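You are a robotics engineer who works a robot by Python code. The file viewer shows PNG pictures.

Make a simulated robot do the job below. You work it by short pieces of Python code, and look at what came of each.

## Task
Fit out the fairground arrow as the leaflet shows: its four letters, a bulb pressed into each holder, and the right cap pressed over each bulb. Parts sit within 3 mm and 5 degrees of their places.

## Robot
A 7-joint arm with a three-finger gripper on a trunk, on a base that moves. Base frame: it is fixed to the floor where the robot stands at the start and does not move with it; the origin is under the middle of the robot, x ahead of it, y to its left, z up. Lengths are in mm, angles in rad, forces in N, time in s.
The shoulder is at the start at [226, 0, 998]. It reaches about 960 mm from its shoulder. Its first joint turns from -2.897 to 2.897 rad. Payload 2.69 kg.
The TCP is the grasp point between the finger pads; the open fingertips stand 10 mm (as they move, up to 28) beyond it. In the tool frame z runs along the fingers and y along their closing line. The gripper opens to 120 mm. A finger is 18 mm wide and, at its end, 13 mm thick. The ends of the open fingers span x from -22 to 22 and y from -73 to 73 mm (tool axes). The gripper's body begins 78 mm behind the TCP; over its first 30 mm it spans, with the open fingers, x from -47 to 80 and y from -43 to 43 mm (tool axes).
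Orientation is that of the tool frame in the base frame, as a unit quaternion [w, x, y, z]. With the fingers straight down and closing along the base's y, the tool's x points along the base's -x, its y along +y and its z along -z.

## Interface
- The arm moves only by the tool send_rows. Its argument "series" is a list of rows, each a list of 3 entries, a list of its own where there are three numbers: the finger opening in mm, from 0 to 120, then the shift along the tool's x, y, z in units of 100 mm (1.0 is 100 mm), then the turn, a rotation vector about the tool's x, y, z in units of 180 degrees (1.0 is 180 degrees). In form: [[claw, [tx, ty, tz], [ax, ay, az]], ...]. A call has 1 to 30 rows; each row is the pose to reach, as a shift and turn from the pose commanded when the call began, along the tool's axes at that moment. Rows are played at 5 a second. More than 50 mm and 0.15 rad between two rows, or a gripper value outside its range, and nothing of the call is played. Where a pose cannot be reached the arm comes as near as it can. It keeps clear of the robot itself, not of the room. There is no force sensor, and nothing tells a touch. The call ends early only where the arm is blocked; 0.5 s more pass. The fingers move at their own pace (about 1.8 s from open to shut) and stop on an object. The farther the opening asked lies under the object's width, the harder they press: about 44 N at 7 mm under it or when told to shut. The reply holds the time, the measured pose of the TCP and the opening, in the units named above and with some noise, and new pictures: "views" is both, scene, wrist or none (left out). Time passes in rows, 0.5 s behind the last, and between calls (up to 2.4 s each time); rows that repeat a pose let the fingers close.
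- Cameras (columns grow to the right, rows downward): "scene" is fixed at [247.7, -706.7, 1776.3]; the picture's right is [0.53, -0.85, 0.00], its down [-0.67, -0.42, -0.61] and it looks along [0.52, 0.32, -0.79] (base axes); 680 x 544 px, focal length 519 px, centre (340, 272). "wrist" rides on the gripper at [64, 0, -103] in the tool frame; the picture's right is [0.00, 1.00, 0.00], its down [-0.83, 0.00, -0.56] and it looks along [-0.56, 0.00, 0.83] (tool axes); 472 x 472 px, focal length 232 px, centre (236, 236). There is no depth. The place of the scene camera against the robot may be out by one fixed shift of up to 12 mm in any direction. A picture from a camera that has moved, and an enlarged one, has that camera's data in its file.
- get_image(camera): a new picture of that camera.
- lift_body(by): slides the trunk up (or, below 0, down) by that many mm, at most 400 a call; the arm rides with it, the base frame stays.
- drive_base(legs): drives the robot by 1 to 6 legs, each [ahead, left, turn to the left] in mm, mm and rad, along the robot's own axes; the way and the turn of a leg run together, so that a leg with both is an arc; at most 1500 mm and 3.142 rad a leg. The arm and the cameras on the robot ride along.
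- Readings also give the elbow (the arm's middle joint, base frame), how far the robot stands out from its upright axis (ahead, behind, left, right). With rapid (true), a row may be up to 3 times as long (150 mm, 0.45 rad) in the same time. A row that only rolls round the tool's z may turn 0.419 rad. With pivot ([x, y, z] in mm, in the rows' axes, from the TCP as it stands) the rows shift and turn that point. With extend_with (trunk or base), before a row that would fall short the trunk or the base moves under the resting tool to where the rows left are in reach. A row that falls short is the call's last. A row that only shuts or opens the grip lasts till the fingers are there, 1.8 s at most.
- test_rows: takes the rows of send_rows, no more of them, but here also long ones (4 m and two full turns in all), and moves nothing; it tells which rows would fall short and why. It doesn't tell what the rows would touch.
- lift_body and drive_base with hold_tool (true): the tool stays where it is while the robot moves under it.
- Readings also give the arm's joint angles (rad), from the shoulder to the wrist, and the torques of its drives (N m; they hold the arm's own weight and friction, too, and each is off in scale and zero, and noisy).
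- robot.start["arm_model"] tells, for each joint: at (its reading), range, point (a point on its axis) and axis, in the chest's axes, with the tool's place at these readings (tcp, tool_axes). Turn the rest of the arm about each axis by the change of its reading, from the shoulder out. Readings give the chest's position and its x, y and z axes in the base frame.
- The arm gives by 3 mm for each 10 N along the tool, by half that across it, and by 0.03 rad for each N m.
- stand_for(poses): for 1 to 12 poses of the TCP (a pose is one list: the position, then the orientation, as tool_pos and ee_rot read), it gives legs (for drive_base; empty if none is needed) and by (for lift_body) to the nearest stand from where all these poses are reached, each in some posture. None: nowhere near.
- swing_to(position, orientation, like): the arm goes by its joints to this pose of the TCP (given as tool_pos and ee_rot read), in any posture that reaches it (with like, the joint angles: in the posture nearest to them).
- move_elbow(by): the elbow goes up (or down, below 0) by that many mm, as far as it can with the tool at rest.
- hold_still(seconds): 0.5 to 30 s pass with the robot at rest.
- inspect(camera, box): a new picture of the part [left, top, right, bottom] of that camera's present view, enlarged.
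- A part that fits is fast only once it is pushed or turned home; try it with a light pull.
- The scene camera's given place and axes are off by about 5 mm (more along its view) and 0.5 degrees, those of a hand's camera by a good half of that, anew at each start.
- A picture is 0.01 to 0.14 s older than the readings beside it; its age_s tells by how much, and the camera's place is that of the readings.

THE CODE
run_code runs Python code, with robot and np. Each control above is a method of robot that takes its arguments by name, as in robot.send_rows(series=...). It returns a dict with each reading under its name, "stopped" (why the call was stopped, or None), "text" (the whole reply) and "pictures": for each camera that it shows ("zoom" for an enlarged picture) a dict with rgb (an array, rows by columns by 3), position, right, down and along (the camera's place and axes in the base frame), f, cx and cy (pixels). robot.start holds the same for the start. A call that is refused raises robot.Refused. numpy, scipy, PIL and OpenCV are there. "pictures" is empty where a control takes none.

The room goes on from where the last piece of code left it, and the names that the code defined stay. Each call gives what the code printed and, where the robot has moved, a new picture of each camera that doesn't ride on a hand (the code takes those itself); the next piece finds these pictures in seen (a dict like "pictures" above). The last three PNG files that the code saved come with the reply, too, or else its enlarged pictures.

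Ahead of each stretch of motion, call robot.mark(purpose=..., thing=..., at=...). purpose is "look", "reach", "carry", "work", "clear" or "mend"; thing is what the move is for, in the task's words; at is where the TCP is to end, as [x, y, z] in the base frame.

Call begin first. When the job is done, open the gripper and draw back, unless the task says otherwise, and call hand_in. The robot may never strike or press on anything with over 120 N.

Request:
begin()

```text
The code runs in /workdir/runs/start0.
clock: 0.0
tool_pos: [425.6, -245.2, 1049.7]
ee_rot: [0.0, 0.001, 1.0, 0.0]
grip_width: 119.9
joint angles: [2.046, 1.916, -0.904, 2.073, 2.234, -1.923, 0.272]
joint torques: [0.78, 12.69, 6.82, -4.5, -0.18, -0.14, 0.1]
elbow: [101.4, -307.0, 1141.7]
trunk travel left (down, up): [-575.0, 38.0]
robot x, y, heading: [-0.6, -0.7, 0.001]
stands out: [472.0, 306.0, 306.0, 381.0]
chest position: [125.7, 0.6, 997.8]
chest axes: [[1.0, 0.0, 0.0], [0.0, 1.0, 0.0], [0.0, 0.0, 1.0]]
at 0 s; pictures: scene
```

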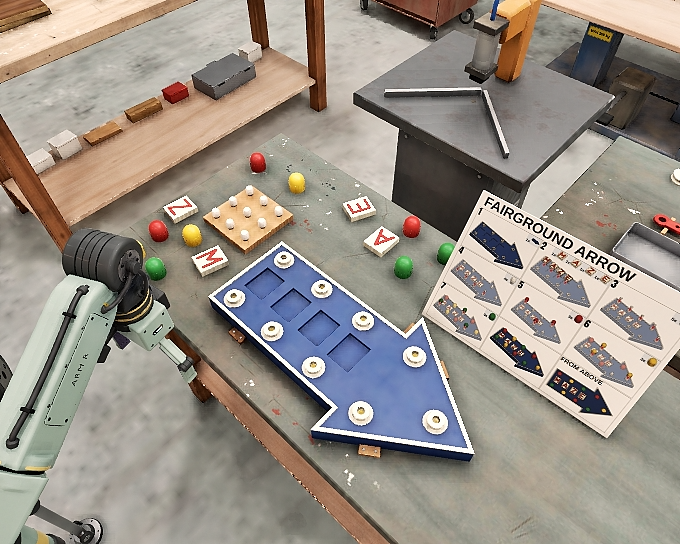

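```python
import pprint
s=robot.start
for k,v in s.items():
    if k not in('pictures','text'): print(k,v)
print({k:{a:b for a,b in v.items() if a!='rgb'} for k,v in s['pictures'].items()})
from PIL import Image
def save(p,name): Image.fromarray(p['rgb'].astype('uint8')).save(name)
r=robot.inspect(camera='scene',box=[415,180,680,445]); z=r['pictures']['zoom']; print({a:b for a,b in z.items() if a!='rgb'},z['rgb'].shape); save(z,'leaf.png')
r=robot.inspect(camera='scene',box=[130,130,330,330]); z=r['pictures']['zoom']; save(z,'parts.png')
r=robot.inspect(camera='scene',box=[200,220,480,480]); z=r['pictures']['zoom']; save(z,'arrow.png')
```

```text
stopped None
clock 0.0
tool_pos [425.6, -245.2, 1049.7]
ee_rot [0.0, 0.001, 1.0, 0.0]
grip_width 119.9
joint angles [2.046, 1.916, -0.904, 2.073, 2.234, -1.923, 0.272]
joint torques [0.78, 12.69, 6.82, -4.5, -0.18, -0.14, 0.1]
elbow [101.4, -307.0, 1141.7]
trunk travel left (down, up) [-575.0, 38.0]
robot x, y, heading [-0.6, -0.7, 0.001]
stands out [472.0, 306.0, 306.0, 381.0]
chest position [125.7, 0.6, 997.8]
chest axes [[1.0, 0.0, 0.0], [0.0, 1.0, 0.0], [0.0, 0.0, 1.0]]
arm_model {'at': [2.04535, 1.9169, -0.90408, 2.0738, 2.23385, -1.92405, 0.27245], 'range': [[-2.86234, 2.86234], [-1.15192, 2.16421], [-2.56563, 2.56563], [0.03491, 2.56563], [-2.86234, 2.86234], [-2.00713, 2.00713], [-3.00197, 3.00197]], 'point': [[100.0, 0.0, 100.0], [100.0, 0.0, 0.0], [53.6, -90.4, 36.6], [-26.7, -307.3, 142.6], [77.6, -307.1, 202.9], [298.8, -245.3, 287.7], [298.9, -245.3, 217.7]], 'axis': [[0.0, 0.0, -1.0], [-0.8895, 0.4569, 0.0], [-0.4298, -0.8368, 0.3392], [-0.4283, 0.5196, 0.7392], [0.9036, 0.2522, 0.3463], [0.2688, -0.9632, 0.0002], [0.0004, -0.0001, -1.0]], 'slides': [False, False, False, False, False, False, False], 'tcp': [298.9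, -245.4, 52.3], 'tool_axes': [[-1.0, 0.0003, -0.0004], [0.0003, 1.0, -0.0001], [0.0004, -0.0001, -1.0]]}
{'scene': {'position': array([ 247.7, -706.7, 1776.3]), 'right': array([ 0.5306, -0.8476,  0.    ]), 'down': array([-0.6727, -0.4211, -0.6084]), 'along': array([ 0.5157,  0.3228, -0.7936]), 'f': 518.9, 'cx': 340.0, 'cy': 272.0, 'age_s': 0.115}, 'wrist': {'position': array([ 361.7, -245.7, 1154.3]), 'right': array([-4.5e-03,  1.0e+00, -1.0e-04]), 'down': array([0.8313, 0.0039, 0.5558]), 'along': array([ 0.5558,  0.0024, -0.8313]), 'f': 231.7, 'cx': 236.0, 'cy': 236.0, 'age_s': 0.024}}
{'position': array([ 247.7, -706.7, 1776.3]), 'right': array([ 0.5306, -0.8476,  0.    ]), 'down': array([-0.6727, -0.4211, -0.6084]), 'along': array([ 0.5157,  0.3228, -0.7936]), 'f': 1065.3, 'cx': -18.0, 'cy': 188.9, 'age_s': 0.115} (544, 680, 3)
at 0 s; pictures: leaf.png, parts.png, arrow.png
```

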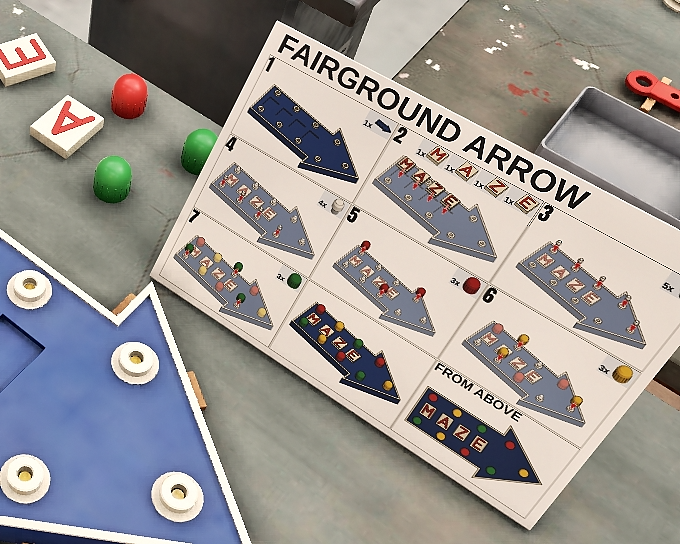

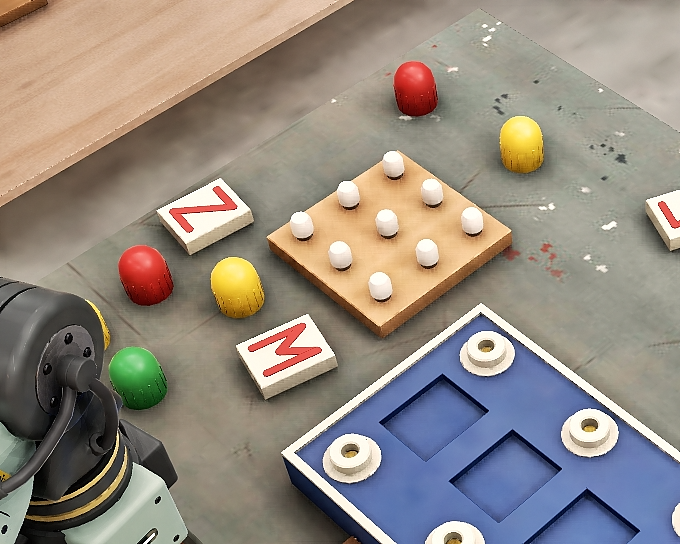

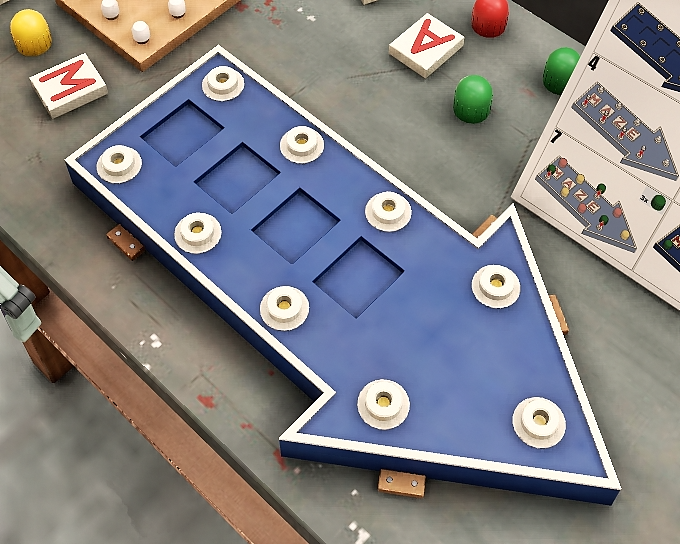

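```python
def zoom(box,name,cam='scene'):
    r=robot.inspect(camera=cam,box=box); z=r['pictures']['zoom']; save(z,name); return z
zoom([535,350,635,430],'a.png')
zoom([525,235,635,323],'b.png')
zoom([590,270,680,350],'c.png')
```

```text
at 0 s; pictures: a.png, b.png, c.png
```

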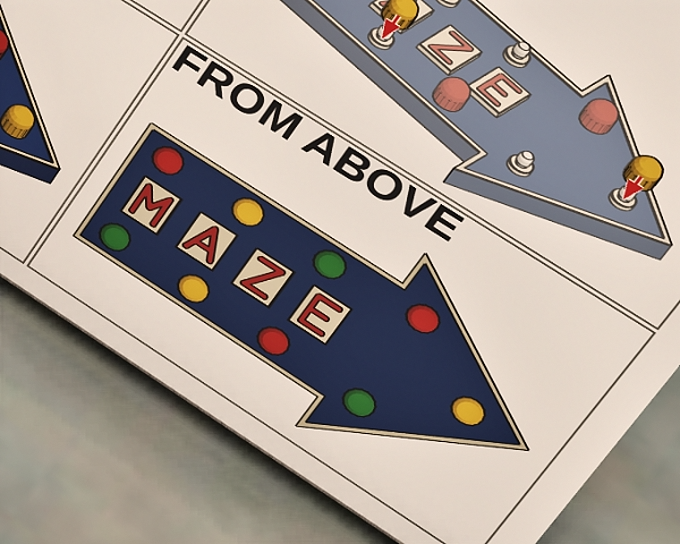

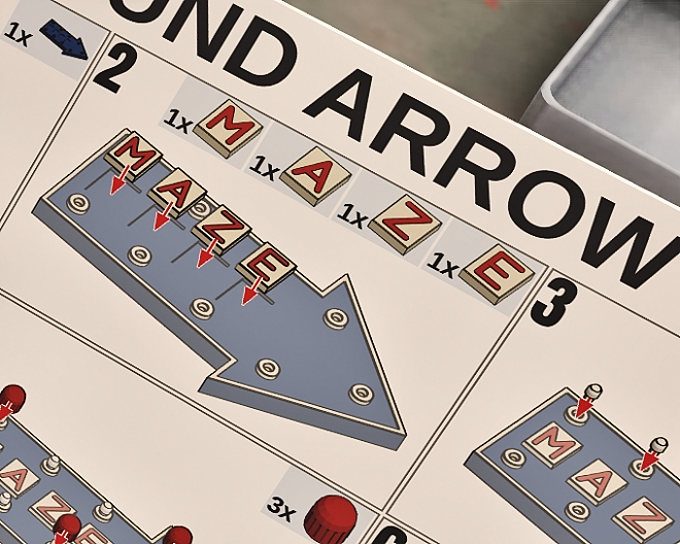

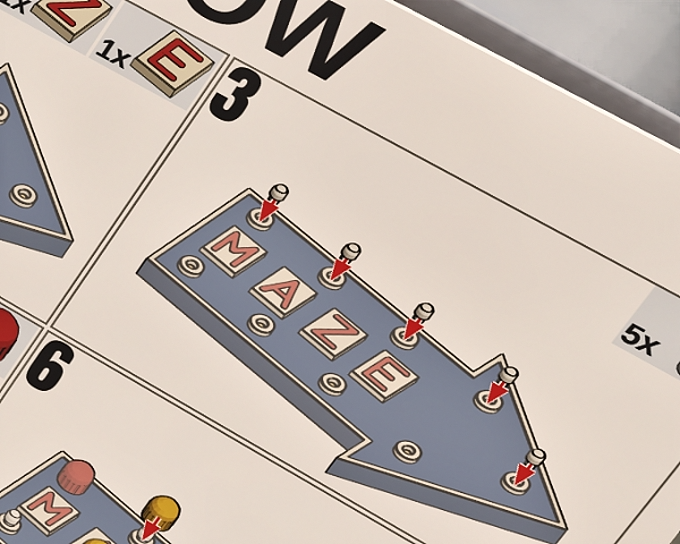

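```python
zoom([425,245,535,345],'a.png')
zoom([480,290,590,385],'b.png')
zoom([560,320,670,405],'c.png')
```

```text
at 0 s; pictures: a.png, b.png, c.png
```

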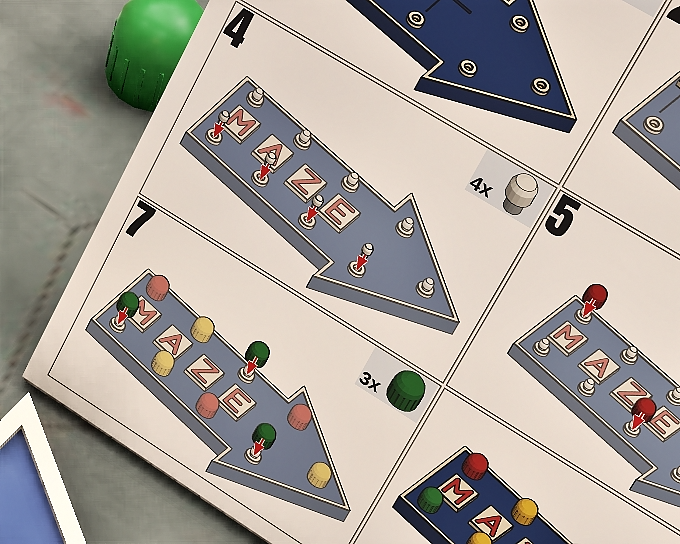

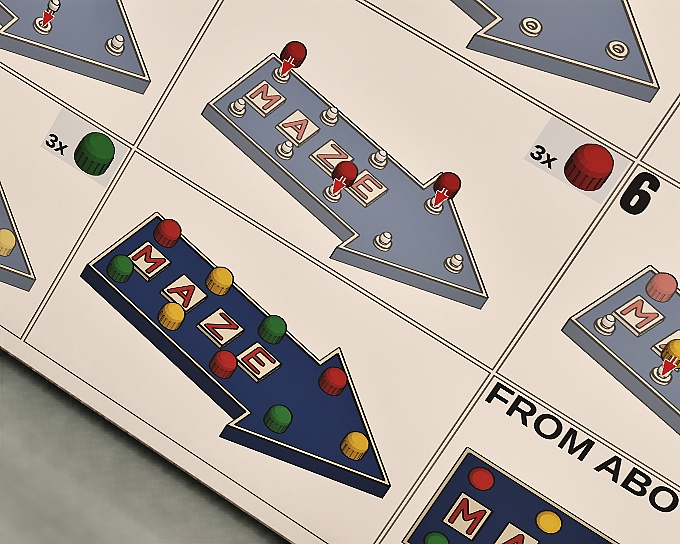

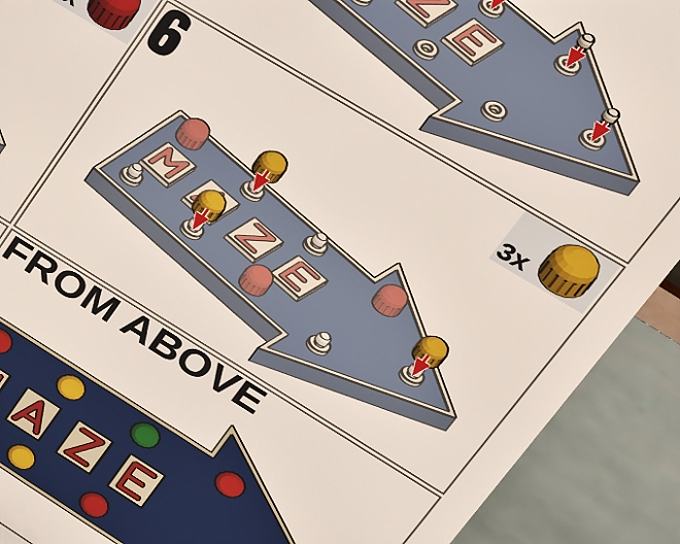

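```python
r=robot.get_image(camera='wrist'); w0=r['pictures']['wrist']; print(r['text'])
Image.fromarray(w0['rgb']).resize((944,944),Image.LANCZOS).save('a.png')
zoom([330,170,470,290],'b.png')
zoom([120,180,260,292],'c.png')
S0=robot.get_image(camera='scene')['pictures']['scene']
```

```text
taken
at 0 s; pictures: a.png, b.png, c.png
```

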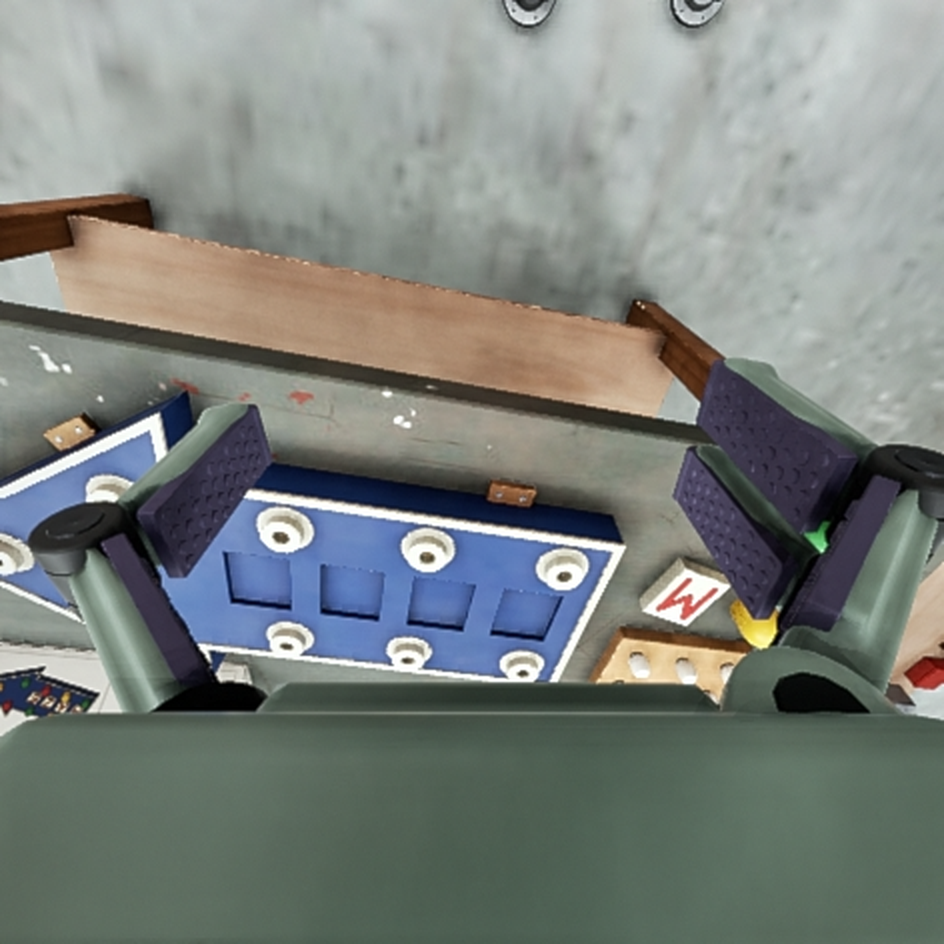

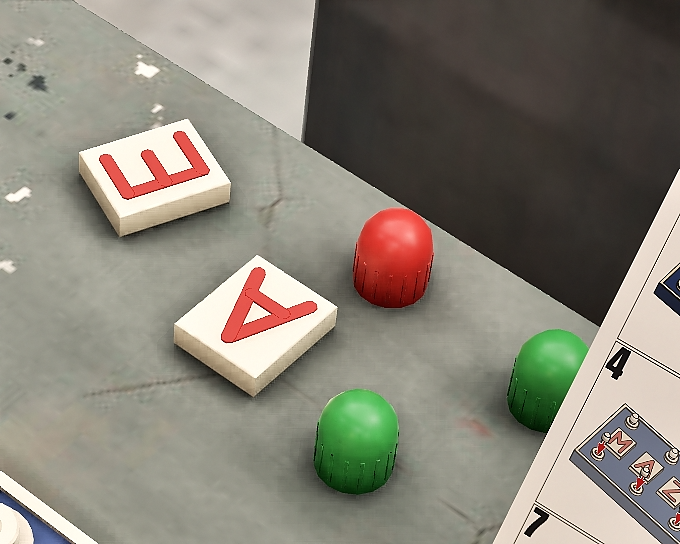

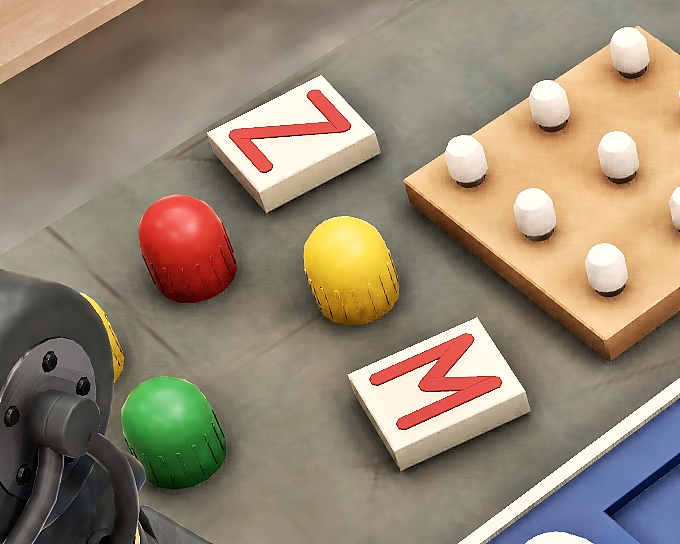

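```python
zw1=zoom([100,220,220,340],'a.png','wrist')
zw2=zoom([220,230,380,390],'b.png','wrist')
zs1=zoom([200,232,380,376],'c.png')
for z in (zw1,zw2,zs1): print({a:b for a,b in z.items() if a!='rgb'},z['rgb'].shape)
```

```text
{'position': array([ 361.7, -245.7, 1154.3]), 'right': array([-4.5e-03,  1.0e+00, -1.0e-04]), 'down': array([0.8313, 0.0039, 0.5558]), 'along': array([ 0.5558,  0.0024, -0.8313]), 'f': 911.2, 'cx': 534.9, 'cy': 62.9, 'age_s': 0.024} (472, 472, 3)
{'position': array([ 361.7, -245.7, 1154.3]), 'right': array([-4.5e-03,  1.0e+00, -1.0e-04]), 'down': array([0.8313, 0.0039, 0.5558]), 'along': array([ 0.5558,  0.0024, -0.8313]), 'f': 683.4, 'cx': 47.2, 'cy': 17.7, 'age_s': 0.024} (472, 472, 3)
{'position': array([ 247.7, -706.7, 1776.3]), 'right': array([ 0.5306, -0.8476,  0.    ]), 'down': array([-0.6727, -0.4211, -0.6084]), 'along': array([ 0.5157,  0.3228, -0.7936]), 'f': 1960.4, 'cx': 528.9, 'cy': 151.1, 'age_s': 0.115} (544, 680, 3)
at 0 s; pictures: a.png, b.png, c.png
```

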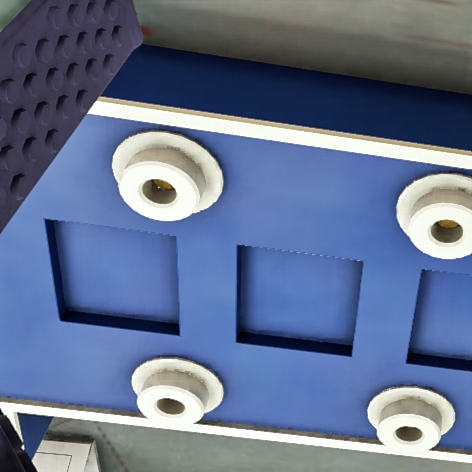

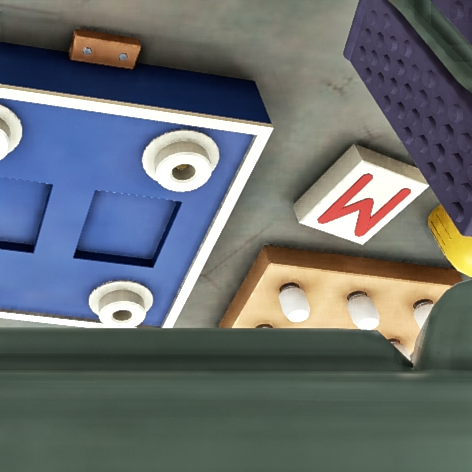

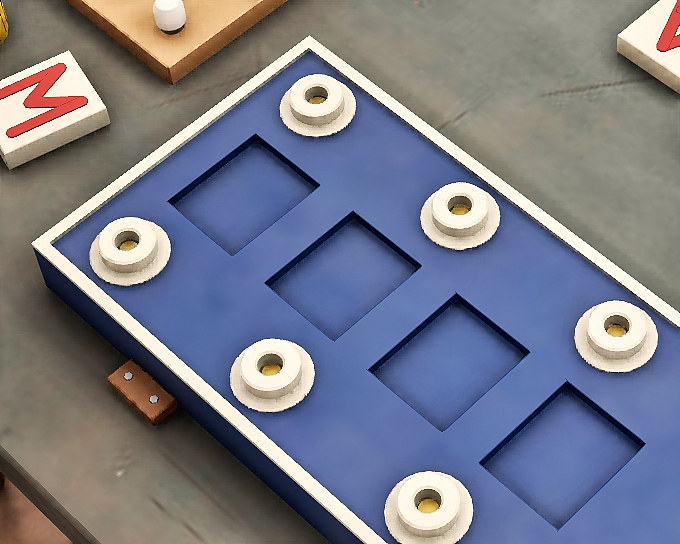

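```python
np.set_printoptions(precision=2,suppress=True,linewidth=160)
def ray(c,u,v):
    d=np.array(c['along'])+np.array(c['right'])*(u-c['cx'])/c['f']+np.array(c['down'])*(v-c['cy'])/c['f']
    return np.array(c['position'],float),d/np.linalg.norm(d)
def tri(*obs):
    A=np.zeros((3,3));b=np.zeros(3);R=[ray(*o) for o in obs]
    for p,d in R:
        M=np.eye(3)-np.outer(d,d);A+=M;b+=M@p
    x=np.linalg.solve(A,b)
    return x,[round(float(np.linalg.norm(np.cross(x-p,d))),2) for p,d in R]
def atz(c,u,v,z):
    p,d=ray(c,u,v);return p+d*(z-p[2])/d[2]
def proj(c,X):
    d=np.array(X)-c['position'];k=d@c['along']
    return np.array([c['cx']+c['f']*(d@c['right'])/k,c['cy']+c['f']*(d@c['down'])/k]).T
print('B1',tri((zs1,127,238),(zw2,184,171)))
print('T1',tri((zs1,316,94),(zw2,122,315)))
print('B2',tri((zs1,270.5,362),(zw1,449,230)))
print('B3',tri((zs1,428,497),(zw1,159,191)))
print('T2',tri((zs1,459,202),(zw1,408,434)))
print('T3',tri((zs1,616,322),(zw1,170,406)))
print('corner',tri((zs1,32,244),(zw2,273,125)))
print('corner bot',tri((zs1,47,285),(zw2,255,80)))
print('E pocket',tri((zs1,559,529),(zw1,44,219)),tri((zs1,480,463),(zw1,177,236)),tri((zs1,567,381),(zw1,180,335)),tri((zs1,646,444),(zw1,60,321)))
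print('M pocket',tri((zs1,232,255),(zw2,94,190)),tri((zs1,168,202),(zw2,182,201)),tri((zs1,256,133),(zw2,153,267)),tri((zs1,320,185),(zw2,73,258)))
print('M tile',tri((zs1,69,51),(zw2,362,244)),tri((zs1,107,109),(zw2,299,221)),tri((zs1,109,124),(zw2,293,205)))
```

```text
B1 (array([ 676.31, -162.28,  850.07]), [4.67, 4.67])
T1 (array([ 818.21, -193.55,  856.08]), [6.1, 6.1])
B2 (array([ 652.33, -285.14,  851.52]), [3.13, 3.13])
B3 (array([ 626.38, -407.73,  856.85]), [1.45, 1.45])
T2 (array([ 795.43, -314.42,  857.31]), [4.28, 4.28])
T3 (array([ 771.7 , -435.11,  858.36]), [3.1, 3.1])
corner (array([ 649.87, -108.81,  836.3 ]), [5.49, 5.49])
corner bot (array([ 652.02, -107.2 ,  789.13]), [5.29, 5.29])
E pocket (array([ 653.5 , -471.45,  844.45]), [2.59, 2.59]) (array([ 665.71, -414.09,  841.99]), [3.23, 3.23]) (array([ 733.5 , -426.98,  843.34]), [3.75, 3.75]) (array([ 721.94, -484.11,  844.51]), [3.56, 3.56])
M pocket (array([ 703.78, -216.47,  840.8 ]), [4.54, 4.54]) (array([ 715.23, -158.41,  839.01]), [5.97, 5.97]) (array([ 783.7 , -171.94,  840.38]), [6.08, 6.08]) (array([ 771.83, -229.47,  841.82]), [5.59, 5.59])
M tile (array([783.93, -15.75, 820.04]), [7.99, 7.99]) (array([762.74, -65.08, 815.9 ]), [7.46, 7.46]) (array([761.27, -65.36, 802.22]), [7.17, 7.17])
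at 0 s; pictures: none, as the robot has not moved
```

```python
pts={'T4':(414,354,855),'tip':(435,420,855),'B4':(360,411,855),'M':(210,259,815),'Z':(180,206,815),'A':(381,240,815),'E':(359,207,815),
'r1':(158,230,825),'y1':(191,235,825),'g1':(155,268,825),'y0':(135,248,825),'r2':(258,162,825),'y2':(296,182,825),'r3':(411,226,825),'g2':(403,266,825),'g3':(446,253,825),
'b_near':(242,233,840),'b_far':(246,188,840),'b_l':(219,212,840),'b_r':(269,210,840),
'edge1':(192,366,800),'edge2':(372,531,800),'edgeL':(130,222,800),'farcorner':(280,134,800),'leafBL':(421,317,800),'leafBR':(606,438,800),'leafTL':(484,190,1000)}
for k,(u,v,z) in pts.items(): print(k,atz(S0,u,v,z))
zoom([400,170,680,450],'a.png')
zoom([0,150,400,544],'b.png')
```

```text
T4 [ 749.97 -566.52  855.  ]
tip [ 648.73 -661.44  855.  ]
B4 [ 590.53 -535.91  855.  ]
M [741.25 -32.74 815.  ]
Z [835.12 149.23 815.  ]
A [1009.42 -348.42  815.  ]
E [1077.69 -245.05  815.  ]
r1 [738.52 129.34 825.  ]
y1 [769.25  49.31 825.  ]
g1 [647.69  50.85 825.  ]
y0 [666.75 134.83 825.  ]
r2 [1069.93   74.82  825.  ]
y2 [1059.79  -60.07  825.  ]
r3 [1081.02 -392.69  825.  ]
g2 [ 958.73 -434.87  825.  ]
g3 [1047.79 -503.11  825.  ]
b_near [831.17 -62.54 840.  ]
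b_far [959.55  26.75 840.  ]
b_l [855.83  30.09 840.  ]
b_r [927.58 -71.48 840.  ]
edge1 [ 509.65 -179.27  800.  ]
edge2 [ 436.91 -653.01  800.  ]
edgeL [733.59 231.64 800.  ]
farcorner [1226.24  116.62  800.  ]
leafBL [ 870.82 -529.09  800.  ]
leafBR [ 813.28 -950.14  800.  ]
leafTL [1103.91 -535.15 1000.  ]
at 0 s; pictures: a.png, b.png
```

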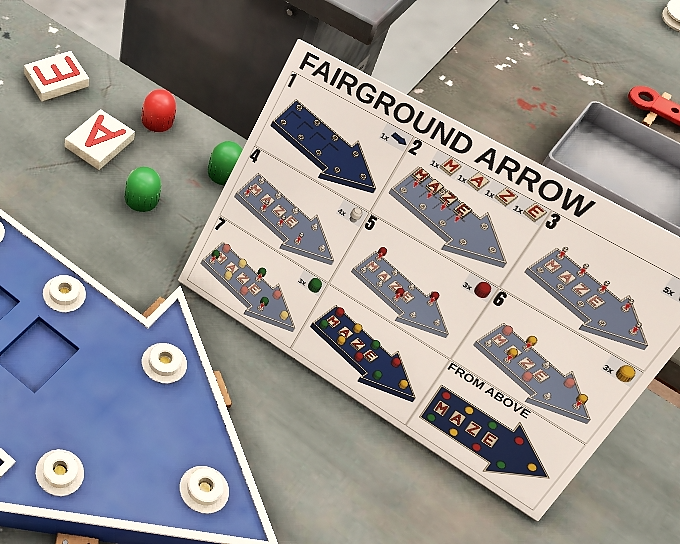

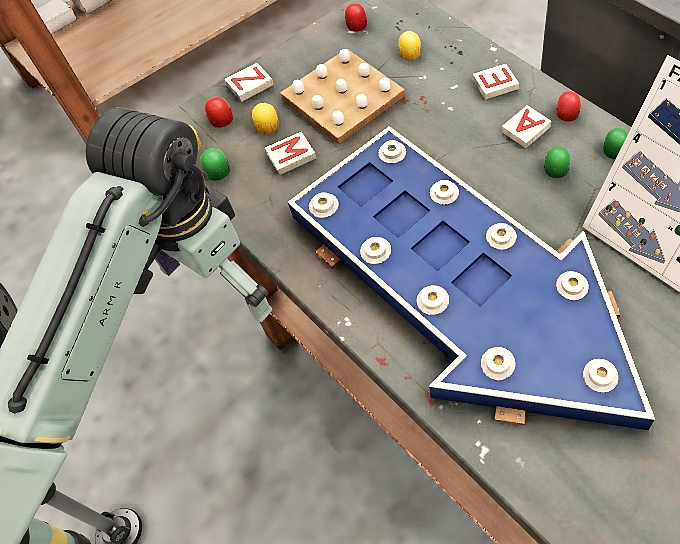

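```python
from scipy.spatial.transform import Rotation as Rot
R0=np.array([[-1,0,0],[0,1,0],[0,0,-1.]])
def Ryaw(deg): return Rot.from_euler('z',deg,degrees=True).as_matrix()@R0
def q_of(R):
    q=Rot.from_matrix(R).as_quat(); return [float(q[3]),float(q[0]),float(q[1]),float(q[2])]
def R_of(q): return Rot.from_quat([q[1],q[2],q[3],q[0]]).as_matrix()
zA=robot.inspect(camera='scene',box=[330,170,470,290])['pictures']['zoom']
zM=robot.inspect(camera='scene',box=[120,180,260,292])['pictures']['zoom']
# corners TL,TR,BR,BL of the letter as read
T={'M':(zM,[(477,319),(526,392),(396,454),(348,376)]),'Z':(zM,[(321,75),(377,134),(262,193),(207,132)]),'A':(zA,[(174,324),(255,375),(337,308),(258,254)]),'E':(zA,[(79,153),(120,216),(230,182),(188,119)])}
for k,(c,P) in T.items():
    X=np.array([atz(c,u,v,815) for u,v in P]); print(k,X.mean(0),[round(np.linalg.norm(X[i]-X[(i+1)%4]),1) for i in range(4)])
    up=X[0]+X[1]-X[2]-X[3]; print('  up',np.degrees(np.arctan2(up[1],up[0])))
def pose(p,yaw): return [float(a) for a in p]+q_of(Ryaw(yaw))
ps=[pose([1070,75,835],0),pose([1081,-393,835],0),pose([1048,-503,835],0),pose([1078,-245,830],0),pose([649,-661,880],-11),pose([835,149,830],0),pose([648,51,830],0),pose([626,-408,880],-11),pose([590,-536,880],-11),pose([676,-162,880],-11),pose([1070,75,930],0),pose([1081,-393,930],0)]
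r=robot.stand_for(poses=ps); print(r)
```

```text
M [740.85 -33.03 815.  ] [np.float64(55.9), np.float64(68.9), np.float64(57.5), np.float64(68.7)]
  up -25.016894578946644
Z [831.62 145.58 815.  ] [np.float64(58.4), np.float64(67.9), np.float64(58.2), np.float64(68.1)]
  up -18.841305373558598
A [1011.76 -348.5   815.  ] [np.float64(55.1), np.float64(66.4), np.float64(56.9), np.float64(69.9)]
  up 168.11740754869905
E [1078.21 -244.88  815.  ] [np.float64(54.4), np.float64(68.0), np.float64(55.3), np.float64(69.0)]
  up 145.25941742446844
{'stopped': None, 'text': 'legs: None\nby: None', 'legs': None, 'by': None, 'pictures': {}}
at 0 s; pictures: scene, 020_zoom.png, 021_zoom.png
```

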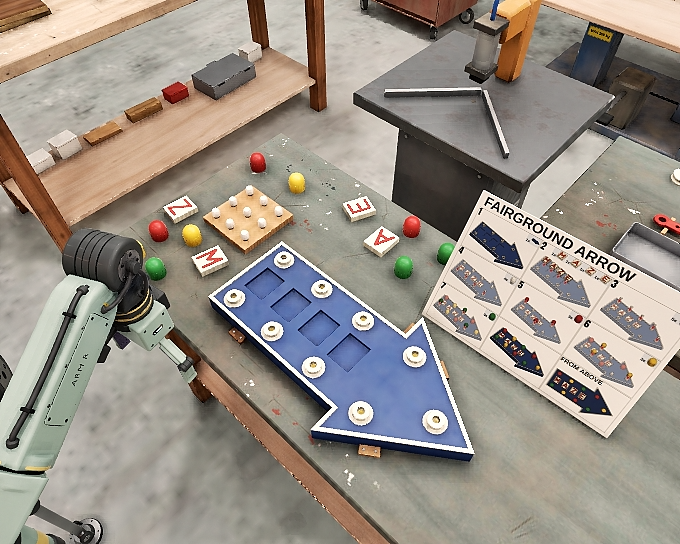

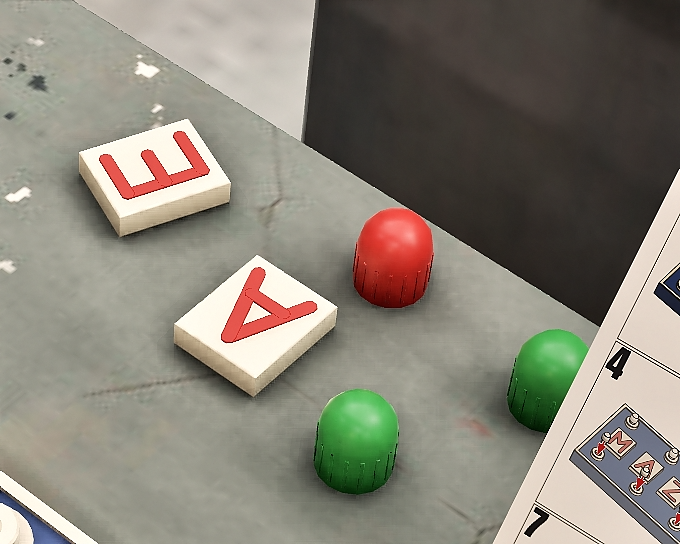

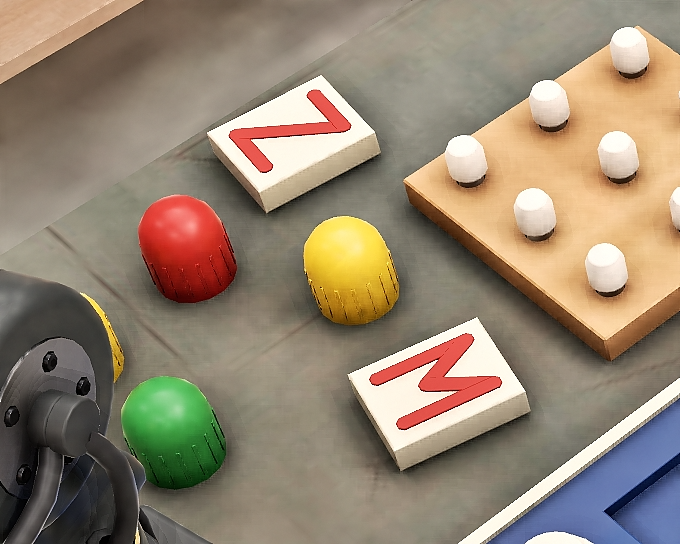

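```python
AM=robot.start['arm_model']
qa=np.array(AM['at']);PT=np.array(AM['point']);AX=np.array(AM['axis']);AX/=np.linalg.norm(AX,axis=1)[:,None];RG=np.array(AM['range'])
TA=np.array(AM['tool_axes']).T
def fk(q,full=False):
    R=np.eye(3);t=np.zeros(3);pts=[];axs=[]
    for i in range(7):
        pts.append(R@PT[i]+t);axs.append(R@AX[i])
        Ri=Rot.from_rotvec(AX[i]*(q[i]-qa[i])).as_matrix()
        t=t+R@(PT[i]-Ri@PT[i]);R=R@Ri
    p=R@np.array(AM['tcp'])+t
    return (p,R@TA,np.array(pts),np.array(axs)) if full else (p,R@TA)
p,R,pp,aa=fk(np.zeros(7),True);print(p);print(R);print(pp);print(aa)
for name,idx in [('far',[0,1,2,3]),('r2',[0]),('r3',[1]),('g3',[2]),('r3g3E',[1,2,3]),('r3,g3,E,board',[1,2,3,4,7,8,9]),('left',[0,5,6,9,4,8]),('nor2',[1,2,3,4,5,6,7,8,9])]:
    r=robot.stand_for(poses=[ps[i] for i in idx]);print(name,r['legs'],r['by'])
```

```text
[  99.76   -0.02 -955.37]
[[-1. -0. -0.]
 [-0.  1.  0.]
 [ 0.  0. -1.]]
[[ 100.      0.    100.  ]
 [ 100.      0.      0.  ]
 [  99.96    0.03 -108.  ]
 [ 135.19   -0.   -359.97]
 [  99.83   -0.   -475.14]
 [  99.8     0.06 -719.97]
 [  99.86    0.05 -789.97]]
[[ 0.  0. -1.]
 [ 0. -1.  0.]
 [-0.  0. -1.]
 [ 0. -1. -0.]
 [-0.  0. -1.]
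 [ 0. -1. -0.]
 [-0.  0. -1.]]
far None None
r2 [[300.0, 75.0, 0.0]] 0.0
r3 [[225.0, -300.0, 0.0]] 0.0
g3 [[225.0, -300.0, 0.0]] 0.0
r3g3E [[225.0, -300.0, 0.0]] 0.0
r3,g3,E,board [[225.0, -300.0, 0.0]] -100.0
left [[225.0, -150.0, 0.0]] -100.0
nor2 [[225.0, -300.0, 0.0], [0.0, 0.0, 0.262]] 0.0
at 0 s; pictures: scene
```

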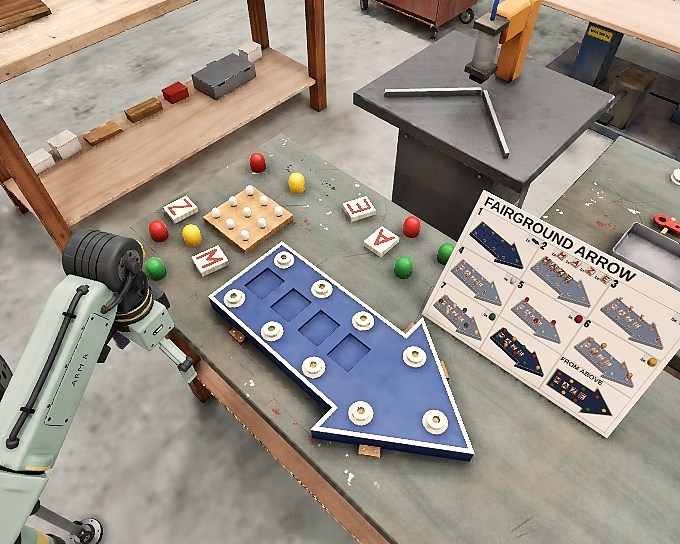

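```python
print('leg L foot',atz(w0,637/2,298/2,0),atz(w0,655/2,303/2,0),atz(w0,627/2,320/2,0),'scene',atz(S0,202,404,0),atz(S0,211,397,0))
print('leg R foot',atz(w0,150/2,198/2,0),atz(w0,152/2,225/2,0))
for z in (100,150,200,250): print(z,'shelf',atz(w0,75/2,215/2,z),atz(w0,665/2,335/2,z),'| scene',atz(S0,197,376,z),atz(S0,355,535,z))
print('casters',atz(w0,528/2,0,60),atz(w0,696/2,0,60),atz(S0,90,530,60))
print('table edge wrist',atz(w0,0,322/2,800),atz(w0,700/2,444/2,800))
zoom([0,420,160,544],'a.png'); zoom([150,330,400,544],'b.png'); zoom([200,0,400,200],'c.png','wrist')
```

```text
leg L foot [630.35 150.52   0.  ] [641.73 196.23   0.  ] [682.4  136.48   0.  ] scene [628.79 119.48   0.  ] [666.65 109.65   0.  ]
leg R foot [ 428.77 -937.14    0.  ] [ 480.27 -952.34    0.  ]
100 shelf [  452.95 -1038.16   100.  ] [688.01 196.64 100.  ] | scene [677.33 157.48 100.  ] [ 536.86 -577.6   100.  ]
150 shelf [  448.62 -1000.58   150.  ] [672.53 175.66 150.  ] | scene [664.52 131.7  150.  ] [ 528.23 -581.45  150.  ]
200 shelf [ 444.29 -963.    200.  ] [657.06 154.68 200.  ] | scene [651.7  105.93 200.  ] [ 519.61 -585.3   200.  ]
250 shelf [ 439.97 -925.42  250.  ] [641.58 133.7  250.  ] | scene [638.89  80.15 250.  ] [ 510.98 -589.15  250.  ]
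casters [ 133.45 -152.3    60.  ] [132.18 131.59  60.  ] [131.19 110.33  60.  ]
table edge wrist [ 463.77 -602.21  800.  ] [567.89 -43.27 800.  ]
at 0 s; pictures: a.png, b.png, c.png
```

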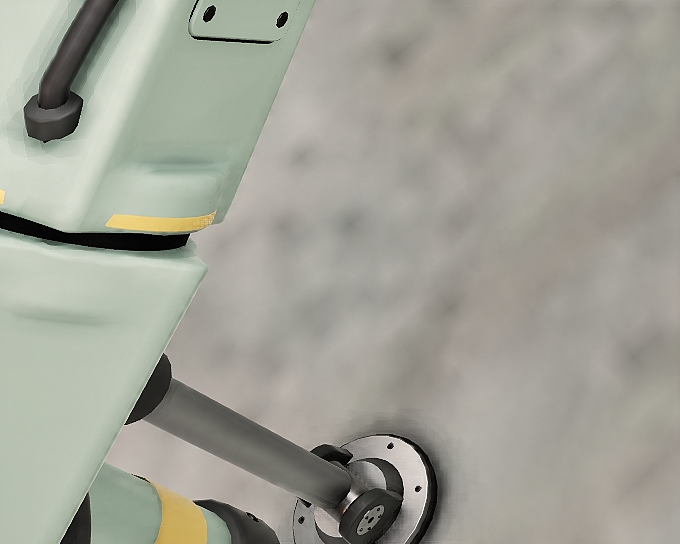

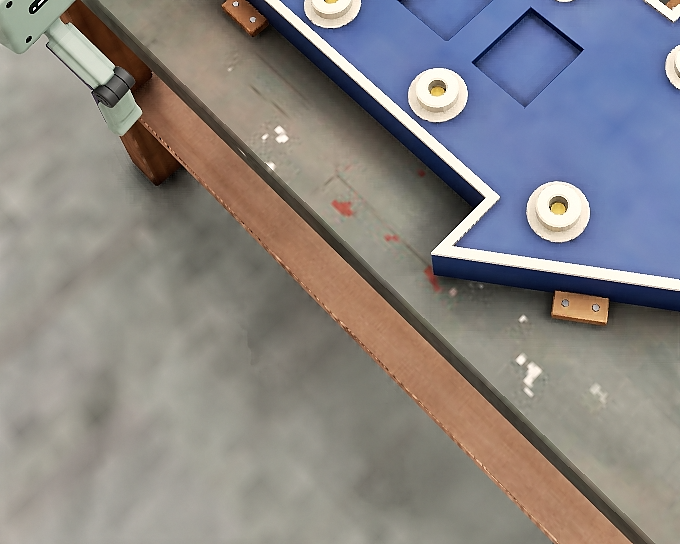

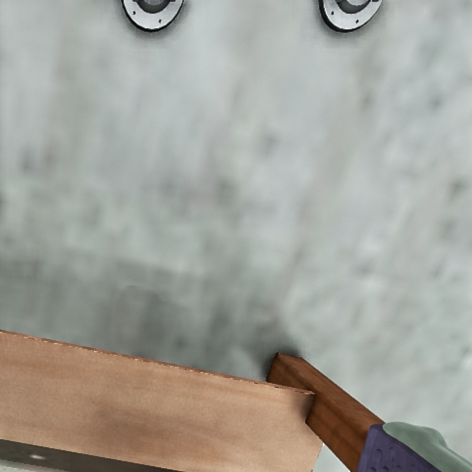

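```python
import pickle,cv2
LOG=[];PICS=[]
def keep(r,tag=''):
    global last
    last=r;LOG.append({k:v for k,v in r.items() if k!='pictures'})
    print(tag,'stop',r['stopped'],'t',r['clock'],'pos',r['tool_pos'],'q',r['ee_rot'],'grip',r['grip_width'],'\n   J',r['joint angles'],'elbow',r['elbow'],'chest',r['chest position'],'\n   tq',r['joint torques'])
    return r
def wpic(tag,save_as=None):
    p=robot.get_image(camera='wrist')['pictures']['wrist'];p['tag']=tag;p['tool']=(np.array(last['tool_pos']),R_of(last['ee_rot']));p['grip']=last['grip_width'];PICS.append(p)
    if save_as: Image.fromarray(p['rgb']).resize((944,944),Image.LANCZOS).save(save_as)
    return p
last=robot.start
def wfull(tag,n=3):
    # mosaic of enlarged tiles = one sharp picture of the present view
    p=wpic(tag);W=472;big=np.zeros((W*n,W*n,3),np.uint8);tiles=[]
    for i in range(n):
        for j in range(n):
            z=robot.inspect(camera='wrist',box=[round(W*j/n),round(W*i/n),round(W*(j+1)/n),round(W*(i+1)/n)])['pictures']['zoom'];tiles.append(z)
    p['tiles']=tiles
    return p
P0=wfull('start',4)
for z in P0['tiles'][:6]: print(z['f'],z['cx'],z['cy'],z['position'],z['rgb'].shape)
robot.mark(purpose='reach',thing='letter M',at=[741,-33,830])
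r=keep(robot.drive_base(legs=[[209,-180,0]]));print(r['text'])
P1=wfull('after drive',4);Image.fromarray(P1['rgb']).resize((944,944),Image.LANCZOS).save('a.png')
```

```text
926.7 944.0 944.0 [ 361.7 -245.7 1154.3] (472, 472, 3)
926.7 472.0 944.0 [ 361.7 -245.7 1154.3] (472, 472, 3)
926.7 0.0 944.0 [ 361.7 -245.7 1154.3] (472, 472, 3)
926.7 -472.0 944.0 [ 361.7 -245.7 1154.3] (472, 472, 3)
926.7 944.0 472.0 [ 361.7 -245.7 1154.3] (472, 472, 3)
926.7 472.0 472.0 [ 361.7 -245.7 1154.3] (472, 472, 3)
 stop None t 2.3 pos [630.5, -426.0, 1050.6] q [0.0, 0.001, 1.0, 0.0] grip 119.9 
   J [2.046, 1.916, -0.904, 2.073, 2.234, -1.923, 0.272] elbow [302.0, -488.9, 1139.6] chest [329.0, -181.5, 998.2] 
   tq [0.96, 12.38, 6.93, -4.31, -0.17, -0.17, 0.12]
clock: 2.3
tool_pos: [630.5, -426.0, 1050.6]
ee_rot: [0.0, 0.001, 1.0, 0.0]
grip_width: 119.9
joint angles: [2.046, 1.916, -0.904, 2.073, 2.234, -1.923, 0.272]
joint torques: [0.96, 12.38, 6.93, -4.31, -0.17, -0.17, 0.12]
elbow: [302.0, -488.9, 1139.6]
trunk travel left (down, up): [-575.0, 38.0]
robot x, y, heading: [206.2, -183.6, -0.004]
stands out: [472.0, 306.0, 306.0, 381.0]
chest position: [329.0, -181.5, 998.2]
chest axes: [[1.0, -0.0001, -0.0003], [0.0001, 1.0, 0.0003], [0.0003, -0.0003, 1.0]]
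at 2 s; pictures: scene, a.png
```

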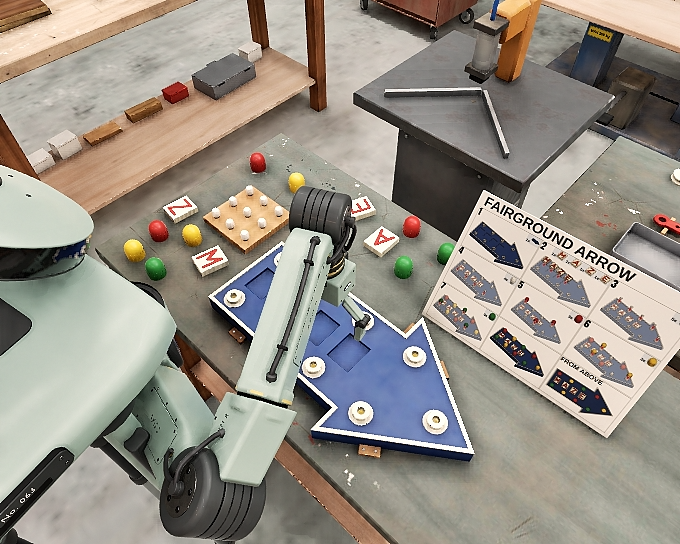

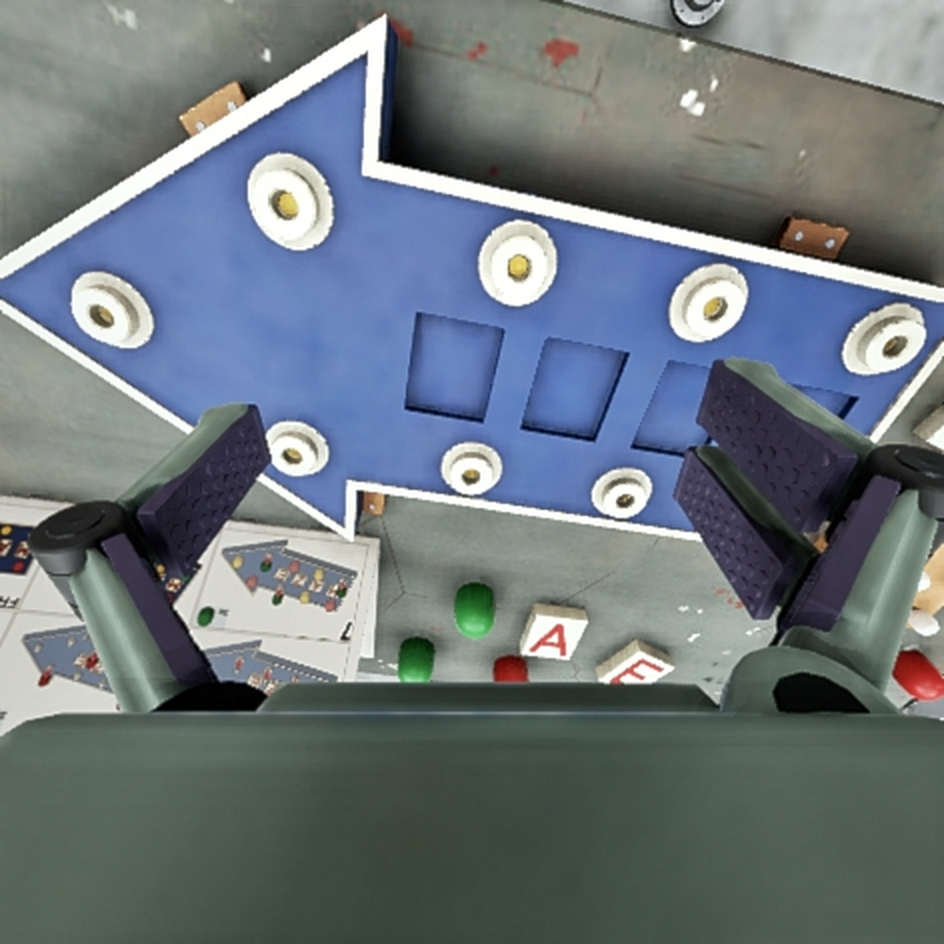

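```python
def mosaic(p):
    n=int(round(len(p['tiles'])**.5));rows=[np.hstack([p['tiles'][i*n+j]['rgb'] for j in range(n)]) for i in range(n)]
    m={k:p['tiles'][0][k] for k in('position','right','down','along','f','cx','cy')};m['rgb']=np.vstack(rows);m['tag']=p['tag'];m['tool']=p['tool'];m['grip']=p['grip']
    return m
M0=mosaic(P0);M1=mosaic(P1)
def crop(m,box,name,s=1):
    im=Image.fromarray(m['rgb']).crop(box);im=im.resize((int(im.width*s),int(im.height*s)),Image.LANCZOS);im.save(name)
crop(M1,(760,400,1560,1100),'a.png',1.25)
for m in (M0,M1):
    p,R=m['tool'];print(R.T@(m['position']-p),R.T@m['right'],R.T@m['down'],R.T@m['along'], m['right']*1000,m['along']*1000)
zoom([330,380,470,480],'b.png')
crop(M1,(500,1000,1400,1400),'c.png',1.2)
```

```text
[  63.9    -0.63 -104.6 ] [0.01 1.   0.  ] [-0.83  0.01 -0.56] [-0.56  0.    0.83] [  -4.5 1000.    -0.1] [ 555.8    2.4 -831.3]
[  65.09   -2.83 -103.1 ] [0.01 1.   0.  ] [-0.83  0.01 -0.56] [-0.56  0.    0.83] [  -3.9 1000.    -1.7] [ 555.7    0.8 -831.4]
at 2 s; pictures: a.png, b.png, c.png
```

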